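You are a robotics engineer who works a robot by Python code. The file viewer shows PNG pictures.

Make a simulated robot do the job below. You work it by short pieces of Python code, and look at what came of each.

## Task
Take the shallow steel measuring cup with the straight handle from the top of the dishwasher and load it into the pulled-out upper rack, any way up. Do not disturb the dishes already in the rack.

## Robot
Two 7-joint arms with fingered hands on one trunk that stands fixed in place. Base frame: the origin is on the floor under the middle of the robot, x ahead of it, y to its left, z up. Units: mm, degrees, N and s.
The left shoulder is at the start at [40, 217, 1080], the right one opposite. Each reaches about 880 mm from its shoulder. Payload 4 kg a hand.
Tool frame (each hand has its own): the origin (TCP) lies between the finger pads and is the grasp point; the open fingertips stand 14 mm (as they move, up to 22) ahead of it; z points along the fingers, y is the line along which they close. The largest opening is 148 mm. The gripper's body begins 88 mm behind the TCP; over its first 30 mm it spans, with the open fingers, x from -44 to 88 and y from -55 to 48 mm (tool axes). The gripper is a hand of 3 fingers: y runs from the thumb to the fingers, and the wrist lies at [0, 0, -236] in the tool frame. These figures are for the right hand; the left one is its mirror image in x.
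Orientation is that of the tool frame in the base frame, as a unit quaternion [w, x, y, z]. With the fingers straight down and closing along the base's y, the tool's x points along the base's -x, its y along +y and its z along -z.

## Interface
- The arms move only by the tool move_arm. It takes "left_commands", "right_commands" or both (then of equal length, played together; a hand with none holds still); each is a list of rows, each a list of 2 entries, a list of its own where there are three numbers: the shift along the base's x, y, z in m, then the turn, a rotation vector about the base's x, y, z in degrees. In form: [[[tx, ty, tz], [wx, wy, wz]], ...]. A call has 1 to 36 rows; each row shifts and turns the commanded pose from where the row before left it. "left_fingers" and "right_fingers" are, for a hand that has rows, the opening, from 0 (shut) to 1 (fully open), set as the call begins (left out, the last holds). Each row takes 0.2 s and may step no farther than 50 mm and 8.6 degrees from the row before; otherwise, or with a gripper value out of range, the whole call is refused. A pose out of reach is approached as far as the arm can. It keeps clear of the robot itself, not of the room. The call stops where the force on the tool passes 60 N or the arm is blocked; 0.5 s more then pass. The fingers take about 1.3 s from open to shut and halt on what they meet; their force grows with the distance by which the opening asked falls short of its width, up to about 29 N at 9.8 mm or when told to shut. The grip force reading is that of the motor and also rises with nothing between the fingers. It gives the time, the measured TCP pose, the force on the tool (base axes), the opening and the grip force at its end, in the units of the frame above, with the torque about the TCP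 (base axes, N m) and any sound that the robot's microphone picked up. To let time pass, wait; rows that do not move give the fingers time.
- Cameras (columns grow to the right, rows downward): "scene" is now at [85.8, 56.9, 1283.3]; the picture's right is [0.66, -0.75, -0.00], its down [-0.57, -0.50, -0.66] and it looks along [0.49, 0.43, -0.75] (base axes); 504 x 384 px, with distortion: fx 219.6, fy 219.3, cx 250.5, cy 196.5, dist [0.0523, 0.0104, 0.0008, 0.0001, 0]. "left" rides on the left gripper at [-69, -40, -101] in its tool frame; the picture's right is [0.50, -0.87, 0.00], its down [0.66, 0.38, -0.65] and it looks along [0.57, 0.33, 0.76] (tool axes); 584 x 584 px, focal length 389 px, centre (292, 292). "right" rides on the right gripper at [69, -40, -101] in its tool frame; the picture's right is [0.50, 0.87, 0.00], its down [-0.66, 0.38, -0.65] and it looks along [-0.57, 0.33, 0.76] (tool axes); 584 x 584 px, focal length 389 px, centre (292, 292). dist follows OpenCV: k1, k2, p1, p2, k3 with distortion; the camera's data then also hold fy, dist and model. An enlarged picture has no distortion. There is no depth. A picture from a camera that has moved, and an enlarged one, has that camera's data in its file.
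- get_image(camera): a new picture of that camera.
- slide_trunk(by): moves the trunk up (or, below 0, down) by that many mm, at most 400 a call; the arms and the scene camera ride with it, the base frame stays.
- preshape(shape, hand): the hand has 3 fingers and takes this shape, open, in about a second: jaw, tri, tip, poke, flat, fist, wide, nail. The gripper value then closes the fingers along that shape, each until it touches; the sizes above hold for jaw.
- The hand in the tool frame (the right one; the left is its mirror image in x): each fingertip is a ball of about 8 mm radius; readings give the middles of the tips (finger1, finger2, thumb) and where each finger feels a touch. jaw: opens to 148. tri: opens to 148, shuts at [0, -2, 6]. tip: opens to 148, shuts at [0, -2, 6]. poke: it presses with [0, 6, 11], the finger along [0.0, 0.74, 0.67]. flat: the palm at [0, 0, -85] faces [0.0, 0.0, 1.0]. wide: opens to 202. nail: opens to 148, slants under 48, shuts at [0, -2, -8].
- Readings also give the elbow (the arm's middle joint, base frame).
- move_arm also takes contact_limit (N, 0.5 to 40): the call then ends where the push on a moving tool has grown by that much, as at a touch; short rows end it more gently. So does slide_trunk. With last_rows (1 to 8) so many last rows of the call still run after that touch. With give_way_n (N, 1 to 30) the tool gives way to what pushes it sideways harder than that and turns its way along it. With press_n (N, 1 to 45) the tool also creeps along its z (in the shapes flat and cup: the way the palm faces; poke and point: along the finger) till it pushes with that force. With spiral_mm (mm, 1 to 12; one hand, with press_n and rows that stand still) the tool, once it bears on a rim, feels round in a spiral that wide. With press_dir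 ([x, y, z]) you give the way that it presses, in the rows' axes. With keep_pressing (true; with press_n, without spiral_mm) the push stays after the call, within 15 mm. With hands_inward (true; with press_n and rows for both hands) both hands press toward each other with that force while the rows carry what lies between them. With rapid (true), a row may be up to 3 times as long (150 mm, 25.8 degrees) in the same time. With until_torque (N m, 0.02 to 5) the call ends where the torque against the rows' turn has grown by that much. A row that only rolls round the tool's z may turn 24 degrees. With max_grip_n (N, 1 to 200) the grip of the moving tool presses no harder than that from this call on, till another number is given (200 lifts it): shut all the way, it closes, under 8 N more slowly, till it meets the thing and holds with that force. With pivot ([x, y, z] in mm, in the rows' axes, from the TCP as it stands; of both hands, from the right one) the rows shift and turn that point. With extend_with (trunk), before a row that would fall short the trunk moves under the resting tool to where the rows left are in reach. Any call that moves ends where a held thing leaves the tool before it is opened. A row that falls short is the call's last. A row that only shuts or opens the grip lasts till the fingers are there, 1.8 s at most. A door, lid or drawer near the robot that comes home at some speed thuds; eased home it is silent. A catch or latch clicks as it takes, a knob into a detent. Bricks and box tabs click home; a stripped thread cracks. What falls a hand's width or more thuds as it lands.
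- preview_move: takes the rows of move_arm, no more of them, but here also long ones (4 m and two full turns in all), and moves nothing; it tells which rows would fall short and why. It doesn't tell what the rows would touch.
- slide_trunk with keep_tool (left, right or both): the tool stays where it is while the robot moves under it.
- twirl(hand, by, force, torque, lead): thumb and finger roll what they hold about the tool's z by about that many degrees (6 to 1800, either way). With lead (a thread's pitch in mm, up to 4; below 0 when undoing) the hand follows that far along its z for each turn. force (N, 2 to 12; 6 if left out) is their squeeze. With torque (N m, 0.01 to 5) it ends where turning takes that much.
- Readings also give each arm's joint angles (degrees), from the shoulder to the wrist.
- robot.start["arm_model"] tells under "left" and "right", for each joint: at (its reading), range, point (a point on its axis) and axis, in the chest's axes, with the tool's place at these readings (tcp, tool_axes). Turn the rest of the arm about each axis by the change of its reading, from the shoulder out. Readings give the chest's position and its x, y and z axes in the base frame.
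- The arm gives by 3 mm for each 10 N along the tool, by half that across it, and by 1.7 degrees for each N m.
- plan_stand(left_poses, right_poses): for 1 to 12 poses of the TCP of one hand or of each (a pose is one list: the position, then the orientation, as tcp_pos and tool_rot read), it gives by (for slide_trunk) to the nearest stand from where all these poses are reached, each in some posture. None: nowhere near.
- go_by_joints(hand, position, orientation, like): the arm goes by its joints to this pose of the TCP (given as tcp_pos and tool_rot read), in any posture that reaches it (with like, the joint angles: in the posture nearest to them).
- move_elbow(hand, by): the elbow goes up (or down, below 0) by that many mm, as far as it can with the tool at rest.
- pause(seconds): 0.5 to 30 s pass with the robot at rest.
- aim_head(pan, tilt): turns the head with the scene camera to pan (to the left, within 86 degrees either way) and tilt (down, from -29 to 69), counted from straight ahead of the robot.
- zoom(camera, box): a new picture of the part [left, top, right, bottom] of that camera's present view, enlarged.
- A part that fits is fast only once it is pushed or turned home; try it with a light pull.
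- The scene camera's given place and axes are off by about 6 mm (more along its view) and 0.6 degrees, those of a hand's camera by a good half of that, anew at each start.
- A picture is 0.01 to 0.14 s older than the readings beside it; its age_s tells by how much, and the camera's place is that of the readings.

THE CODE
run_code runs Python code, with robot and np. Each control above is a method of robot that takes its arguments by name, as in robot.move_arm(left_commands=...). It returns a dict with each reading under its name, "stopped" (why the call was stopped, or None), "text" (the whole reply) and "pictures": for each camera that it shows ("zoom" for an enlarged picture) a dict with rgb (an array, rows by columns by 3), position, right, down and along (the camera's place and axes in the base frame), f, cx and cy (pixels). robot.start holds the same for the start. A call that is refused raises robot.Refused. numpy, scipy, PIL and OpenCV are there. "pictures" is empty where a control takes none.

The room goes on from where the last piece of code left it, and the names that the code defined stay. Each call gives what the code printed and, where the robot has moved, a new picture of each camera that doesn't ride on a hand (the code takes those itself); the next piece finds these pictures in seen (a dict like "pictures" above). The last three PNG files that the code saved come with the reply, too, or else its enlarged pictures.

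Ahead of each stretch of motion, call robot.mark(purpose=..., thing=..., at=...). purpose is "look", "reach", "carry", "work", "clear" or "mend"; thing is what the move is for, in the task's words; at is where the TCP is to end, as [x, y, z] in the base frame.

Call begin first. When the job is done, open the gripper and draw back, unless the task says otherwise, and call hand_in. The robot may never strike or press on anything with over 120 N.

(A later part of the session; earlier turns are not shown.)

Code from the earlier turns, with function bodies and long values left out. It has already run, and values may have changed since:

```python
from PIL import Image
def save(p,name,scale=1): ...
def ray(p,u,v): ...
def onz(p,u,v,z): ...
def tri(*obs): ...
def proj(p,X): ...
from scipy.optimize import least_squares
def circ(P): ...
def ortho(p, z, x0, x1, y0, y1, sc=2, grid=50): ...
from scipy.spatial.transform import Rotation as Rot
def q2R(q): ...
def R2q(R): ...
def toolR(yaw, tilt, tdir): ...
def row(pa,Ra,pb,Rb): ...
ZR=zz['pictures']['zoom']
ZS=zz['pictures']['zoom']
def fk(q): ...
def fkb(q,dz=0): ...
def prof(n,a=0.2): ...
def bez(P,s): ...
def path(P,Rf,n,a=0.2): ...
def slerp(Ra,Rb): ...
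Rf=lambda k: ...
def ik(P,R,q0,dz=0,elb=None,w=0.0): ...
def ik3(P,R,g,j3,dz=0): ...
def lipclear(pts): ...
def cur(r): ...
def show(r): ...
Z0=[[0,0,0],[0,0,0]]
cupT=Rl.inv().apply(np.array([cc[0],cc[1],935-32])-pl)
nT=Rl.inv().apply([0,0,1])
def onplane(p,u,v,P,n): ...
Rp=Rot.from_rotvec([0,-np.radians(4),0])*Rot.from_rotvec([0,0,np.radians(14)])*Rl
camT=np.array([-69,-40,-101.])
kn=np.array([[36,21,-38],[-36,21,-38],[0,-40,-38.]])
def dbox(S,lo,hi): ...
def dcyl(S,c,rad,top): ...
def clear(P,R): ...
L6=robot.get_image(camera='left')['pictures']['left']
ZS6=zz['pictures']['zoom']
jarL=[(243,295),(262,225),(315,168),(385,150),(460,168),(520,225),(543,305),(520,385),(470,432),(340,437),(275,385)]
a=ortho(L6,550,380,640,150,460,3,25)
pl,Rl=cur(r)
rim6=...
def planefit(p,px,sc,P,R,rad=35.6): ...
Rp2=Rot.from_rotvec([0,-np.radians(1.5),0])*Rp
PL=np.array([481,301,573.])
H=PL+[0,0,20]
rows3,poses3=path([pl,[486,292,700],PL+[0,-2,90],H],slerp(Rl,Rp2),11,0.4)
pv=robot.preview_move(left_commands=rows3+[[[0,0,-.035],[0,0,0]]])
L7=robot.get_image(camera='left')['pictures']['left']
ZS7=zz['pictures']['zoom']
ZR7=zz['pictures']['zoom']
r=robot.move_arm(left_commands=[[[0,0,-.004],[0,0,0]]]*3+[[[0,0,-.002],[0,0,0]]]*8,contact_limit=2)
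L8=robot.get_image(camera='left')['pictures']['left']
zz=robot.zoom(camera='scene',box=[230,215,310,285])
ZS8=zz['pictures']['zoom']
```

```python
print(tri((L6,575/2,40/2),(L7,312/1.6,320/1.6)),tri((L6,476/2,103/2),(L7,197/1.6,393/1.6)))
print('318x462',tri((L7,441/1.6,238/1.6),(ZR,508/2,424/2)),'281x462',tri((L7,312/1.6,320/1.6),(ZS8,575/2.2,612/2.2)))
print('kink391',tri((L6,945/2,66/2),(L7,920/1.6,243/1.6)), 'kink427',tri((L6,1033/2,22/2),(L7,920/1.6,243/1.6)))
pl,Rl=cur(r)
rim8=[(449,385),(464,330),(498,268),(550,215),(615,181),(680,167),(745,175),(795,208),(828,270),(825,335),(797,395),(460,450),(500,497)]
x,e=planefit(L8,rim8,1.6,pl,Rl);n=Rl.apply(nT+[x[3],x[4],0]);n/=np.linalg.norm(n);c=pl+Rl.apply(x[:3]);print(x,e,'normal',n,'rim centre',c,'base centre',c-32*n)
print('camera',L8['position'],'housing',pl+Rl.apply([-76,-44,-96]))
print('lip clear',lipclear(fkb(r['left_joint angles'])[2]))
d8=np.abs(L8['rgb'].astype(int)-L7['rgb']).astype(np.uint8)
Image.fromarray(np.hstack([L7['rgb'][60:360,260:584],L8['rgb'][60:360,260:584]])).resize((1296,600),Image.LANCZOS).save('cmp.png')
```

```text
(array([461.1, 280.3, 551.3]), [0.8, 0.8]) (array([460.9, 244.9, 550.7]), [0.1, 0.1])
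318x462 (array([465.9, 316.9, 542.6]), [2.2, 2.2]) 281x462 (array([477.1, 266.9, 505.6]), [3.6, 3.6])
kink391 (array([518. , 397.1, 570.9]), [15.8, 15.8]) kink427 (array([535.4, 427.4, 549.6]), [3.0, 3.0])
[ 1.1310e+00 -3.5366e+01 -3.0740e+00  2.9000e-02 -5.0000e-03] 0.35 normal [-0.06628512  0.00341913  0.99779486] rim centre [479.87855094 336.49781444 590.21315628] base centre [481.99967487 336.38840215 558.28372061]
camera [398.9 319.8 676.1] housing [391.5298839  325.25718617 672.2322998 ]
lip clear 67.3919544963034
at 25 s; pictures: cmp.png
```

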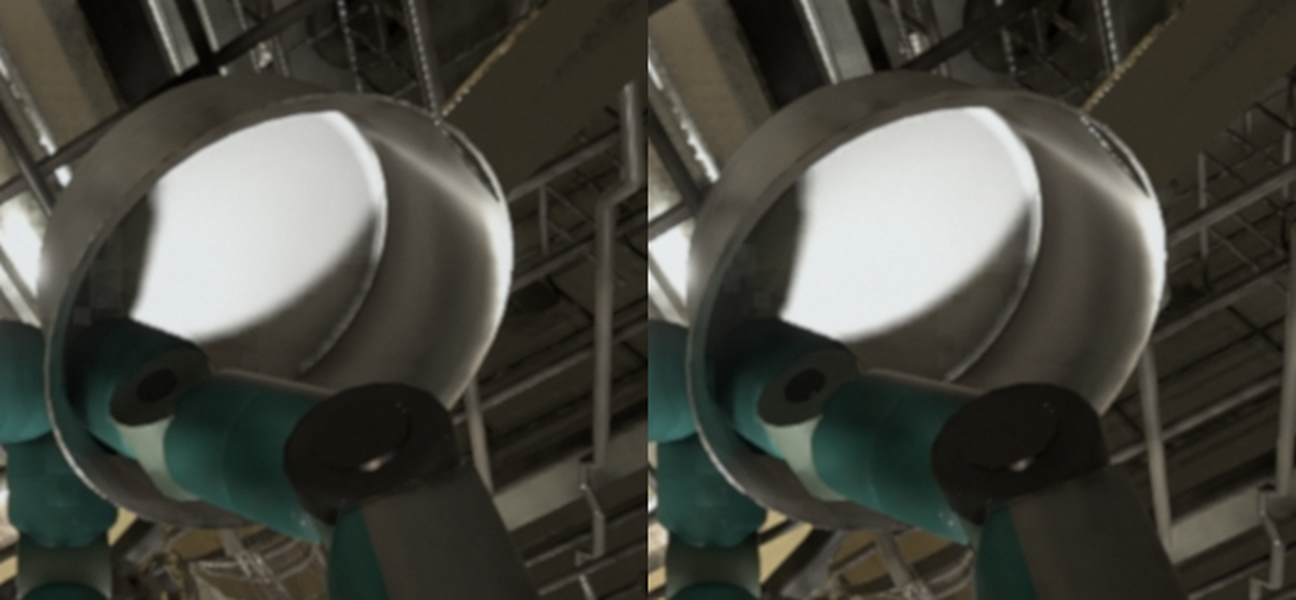

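```python
OUT=np.array([487,200,930.])
robot.mark(purpose='clear',thing='shallow steel measuring cup',at=OUT.tolist())
r=robot.move_arm(left_commands=[Z0],left_fingers=0.23);show(r)
L9=robot.get_image(camera='left')['pictures']['left'];save(L9,'l9.png',1.6)
zz=robot.zoom(camera='scene',box=[230,215,310,285]);ZS9=zz['pictures']['zoom'];save(ZS9,'zs9.png',2.2)
```

```text
stopped None
clock: 25.8
left_tcp_pos: [481.1, 302.4, 580.9]
left_tool_rot: [-0.092, 0.993, 0.022, 0.064]
left_ft_force: [-0.5, -1.3, 0.2]
left_mean force: [-0.21, 0.05, -0.01]
left_wrist_torque: [0.01, 0.01, 0.01]
left_finger_gap: 34.5
left_gripper_force: 0.0
left_shape: jaw
left_fingertips: [[-21.1, 12.0, 6.3], [20.3, 12.6, 4.8], [-0.5, -25.4, 6.1]]
left_joint angles: [41.2, 21.6, -90.2, 41.5, -143.5, 52.6, 120.6]
left_elbow: [271.2, 325.1, 1016.6]
left joints allow a turn about the tool's z of: [310.0, -60.0]
trunk travel left (down, up): [-451.0, 55.0]
chest position: [4.4, 1.6, 1278.8]
chest axes: [[1.0, 0.0, -0.0044], [0.0, 1.0, -0.0013], [0.0044, 0.0013, 1.0]]
head pan, tilt: [41.2, 48.7]
at 26 s; pictures: scene, l9.png, zs9.png
```

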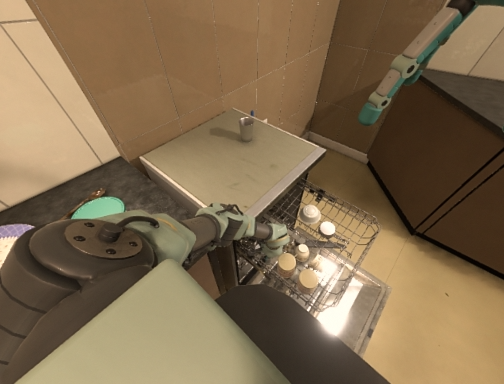

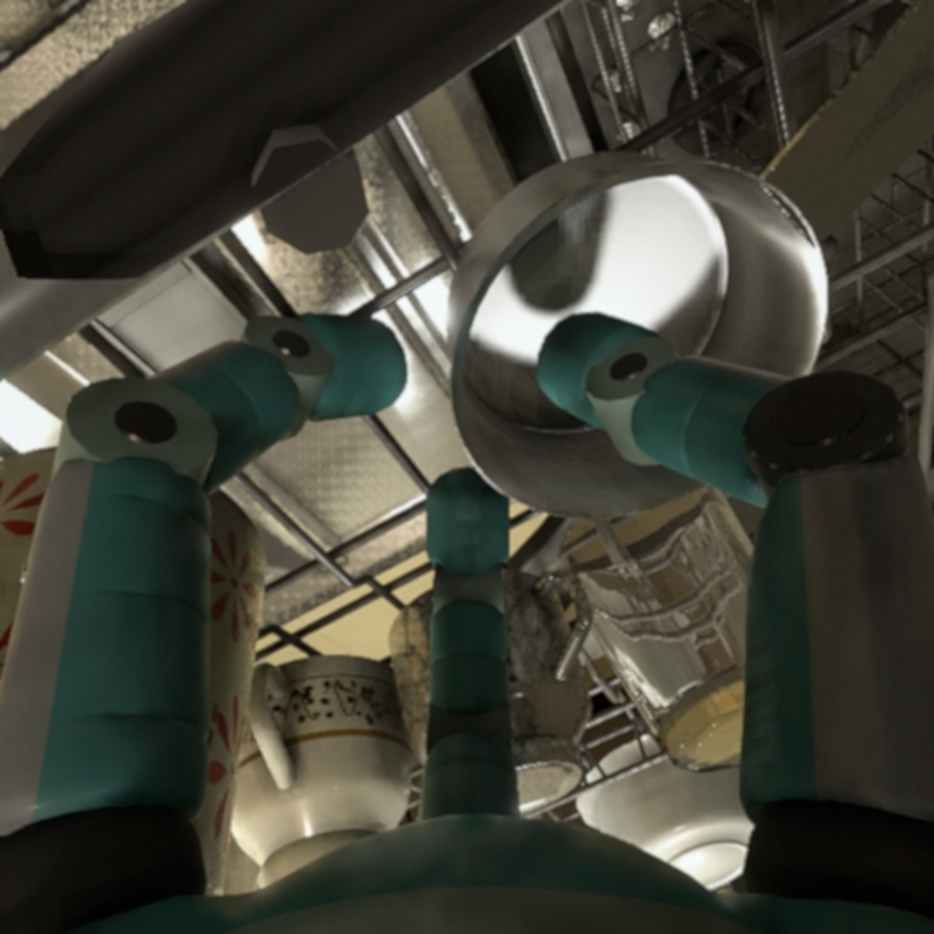

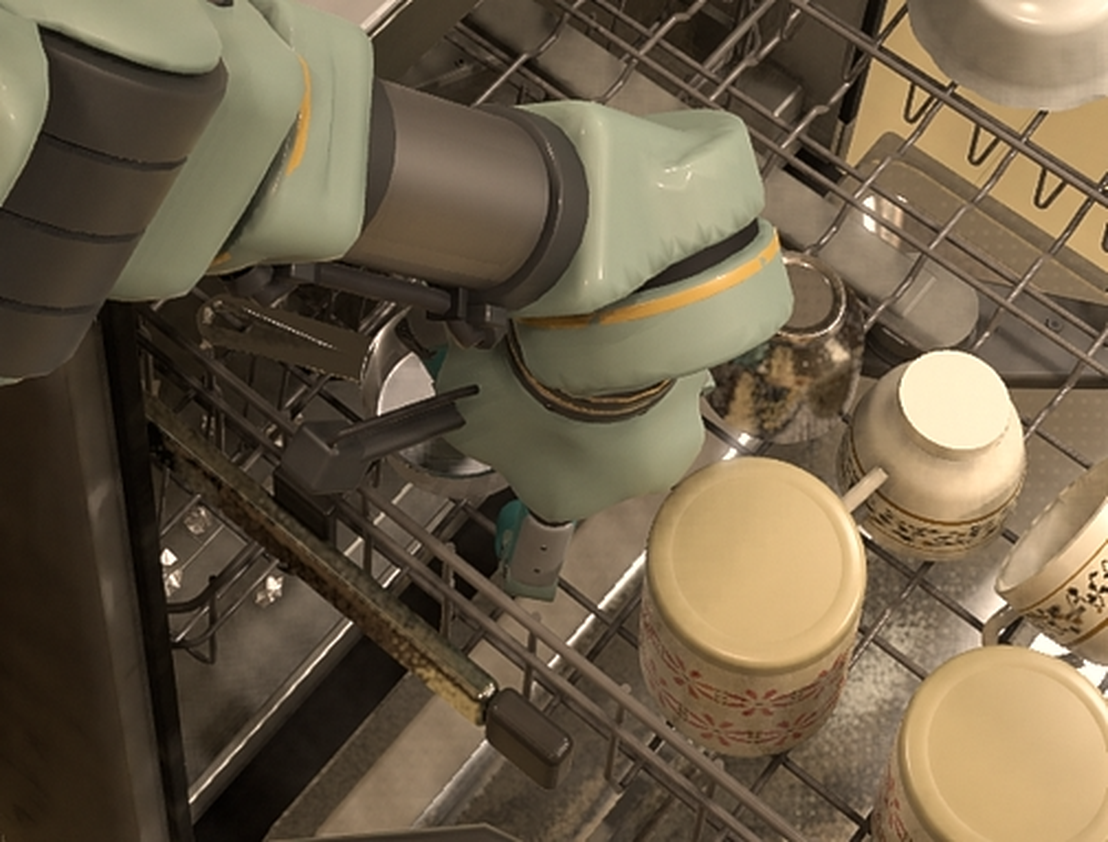

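```python
pl,Rl=cur(r)
kn2=kn*[1.25,1.25,1]
B=[(camT,18),(np.array([0,0,-236.]),45),(np.array([0,0,-180.]),34),(np.array([0,0,-125.]),48)]+[(np.array(t),9) for t in r['left_fingertips']]+[(k,11) for k in kn2]+[(k*[1,1,0]*.95+[0,0,-80],11) for k in kn]
BP=np.array([b[0] for b in B]);BR=np.array([b[1] for b in B])
M2=np.array([487,232,770.]);OUT=np.array([480,170,930.])
rows4,poses4=path([pl,pl+[0,0,80],[486,285,705],M2],slerp(Rl,Rl),9,0.35)
print([tuple(clear(P,R).values()) for P,R in poses4])
rows5,poses5=path([M2,[486,195,830],OUT],slerp(Rl,Rl),7,0.35)
pv=robot.preview_move(left_commands=rows4+rows5);print(pv['text']);assert 'every row' in pv['text']
robot.mark(purpose='clear',thing='shallow steel measuring cup',at=OUT.tolist())
r=robot.move_arm(left_commands=rows4);print(r['stopped'],r['left_tcp_pos'],r['left_ft_force'])
if r['stopped'] is None:
    r=robot.move_arm(left_commands=rows5,left_fingers=1.0)
show(r)
L10=robot.get_image(camera='left')['pictures']['left'];save(L10,'l10.png',1.6)
zz=robot.zoom(camera='scene',box=[225,185,345,300]);ZS10=zz['pictures']['zoom'];save(ZS10,'zs10.png',2.4)
zz=robot.zoom(camera='right',box=[150,0,500,290]);ZR10=zz['pictures']['zoom'];save(ZR10,'zr10.png',1.6)
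```

```text
max step 30.66227585311762 0.0
[(41, 16, 8, 21, 44), (41, 22, 10, 24, 46), (42, 25, 11, 38, 53), (35, 25, 15, 49, 57), (30, 29, 37, 65, 74), (30, 35, 54, 87, 97), (40, 55, 72, 111, 123), (44, 77, 92, 134, 149), (55, 94, 106, 151, 166), (60, 100, 111, 157, 173)]
max step 32.70704982302493 0.0
every row is in reach
left fingertips at the last pose, as now bent (base frame): [[461.0, 158.0, 919.0], [503.0, 158.0, 926.0], [480.0, 194.0, 929.0]]
None [487.3, 232.0, 770.5] [0.1, 1.3, -0.3]
stopped None
clock: 29.9
left_tcp_pos: [480.0, 169.3, 929.2]
left_tool_rot: [-0.092, 0.993, 0.022, 0.064]
left_ft_force: [0.7, 0.2, 0.6]
left_wrist_torque: [0.02, 0.02, 0.04]
left_finger_gap: 148.0
left_gripper_force: 0.0
left_shape: jaw
left_fingertips: [[-70.8, 40.5, 6.6], [70.9, 41.2, 5.1], [0.5, -82.7, 6.0]]
left_joint angles: [78.0, 32.1, -95.9, 108.0, -148.8, 110.3, 134.9]
left_elbow: [355.9, 384.5, 1208.3]
left joints allow a turn about the tool's z of: [330.0, -50.0]
trunk travel left (down, up): [-451.0, 55.0]
chest position: [4.8, 1.4, 1278.9]
chest axes: [[1.0, 0.0, -0.0047], [0.0, 1.0, -0.0012], [0.0047, 0.0012, 1.0]]
head pan, tilt: [41.2, 48.7]
at 30 s; pictures: scene, l10.png, zs10.png, zr10.png
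```

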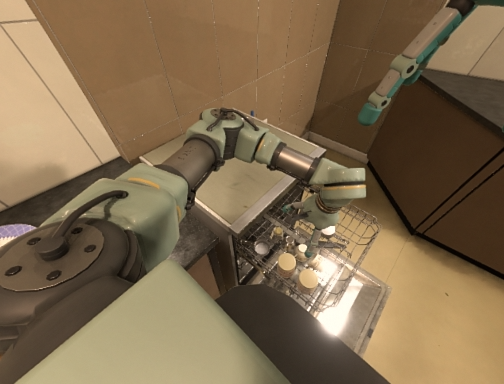

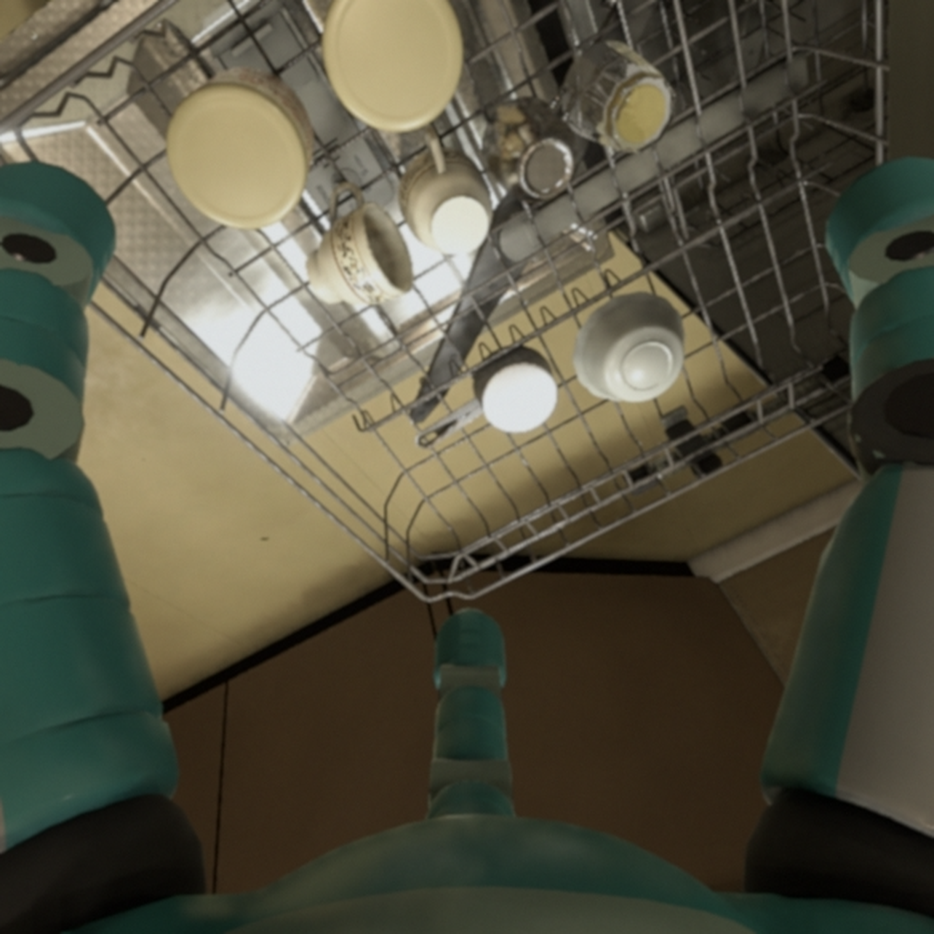

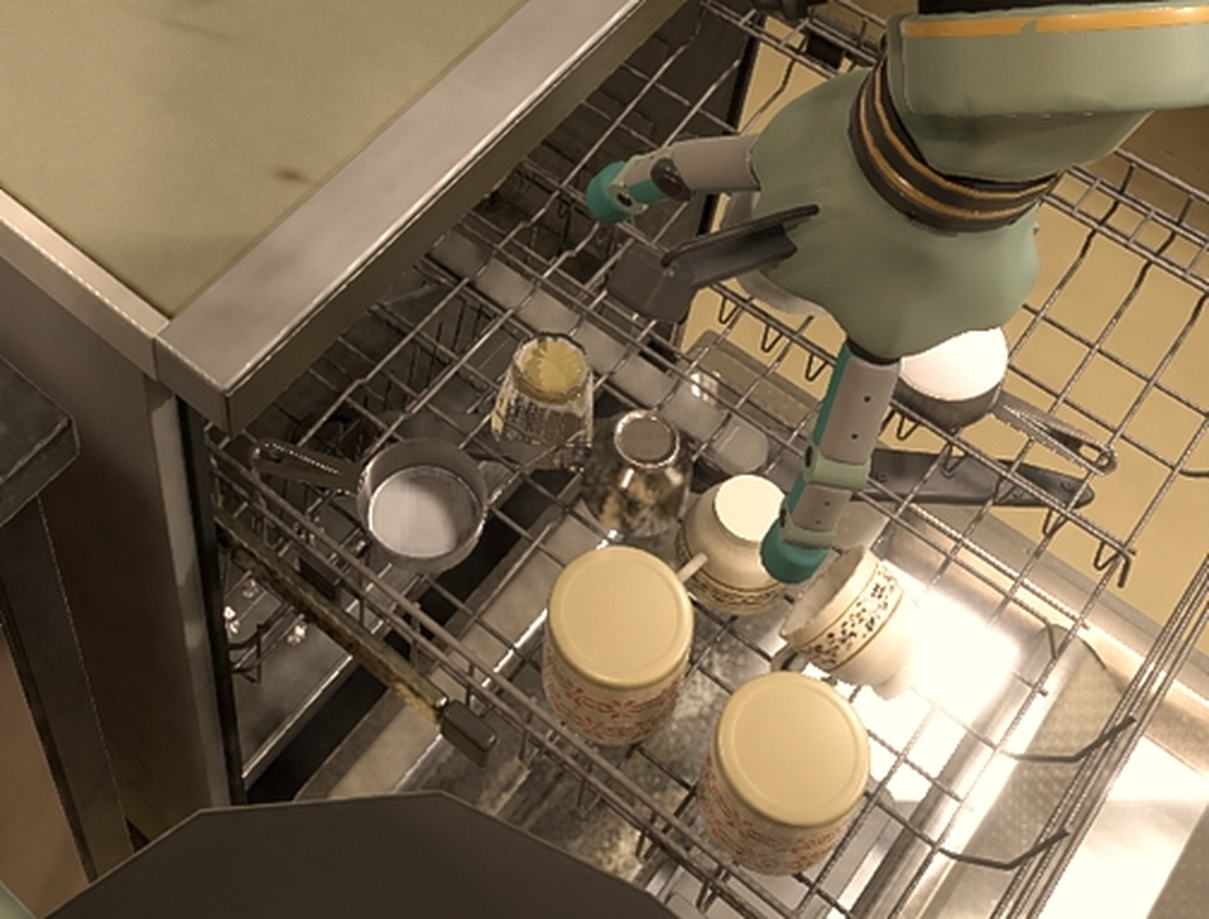

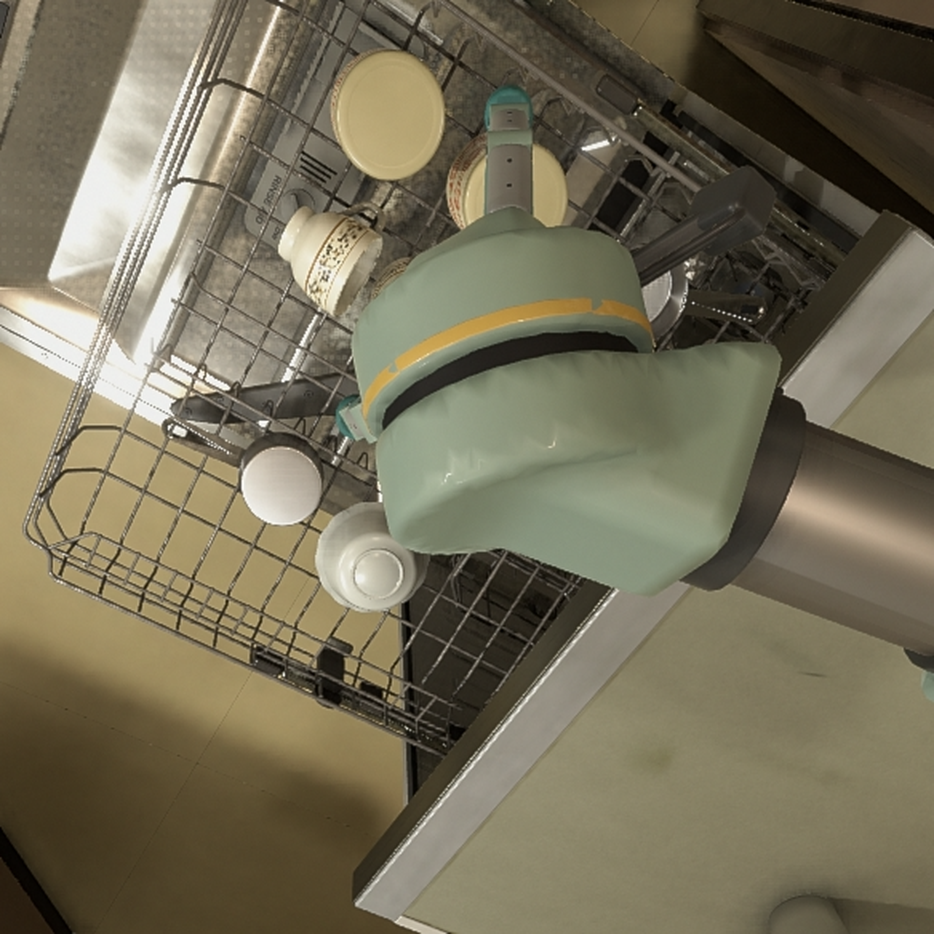

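```python
old={'jar1':[473.5,202.1,643.6],'jar2':[473.6,102.3,641.2],'glass':[590.1,326.9,608.4],'steel':[588.4,259,602.7],'teacup':[589.7,190.3,604.6]}
now={'jar1':(619,612),'jar2':(796,742),'glass':(553,366),'steel':(646,440),'teacup':(750,508)}
for k in old: print(k,(onz(ZS10,now[k][0]/2.4,now[k][1]/2.4,old[k][2])-old[k]).round(1))
print('cup rim centre',onz(ZS10,423/2.4,497/2.4,586).round())
```

```text
jar1 [0.1 1.2 0. ]
jar2 [ 2.8 -0.1  0. ]
glass [-2.1 -1.9  0. ]
steel [-1.9 -0.7  0. ]
teacup [-1.8  0.8  0. ]
cup rim centre [484. 335. 586.]
at 30 s; pictures: none, as the robot has not moved
```

Request:
hand_in()

```text
Handed in.
```

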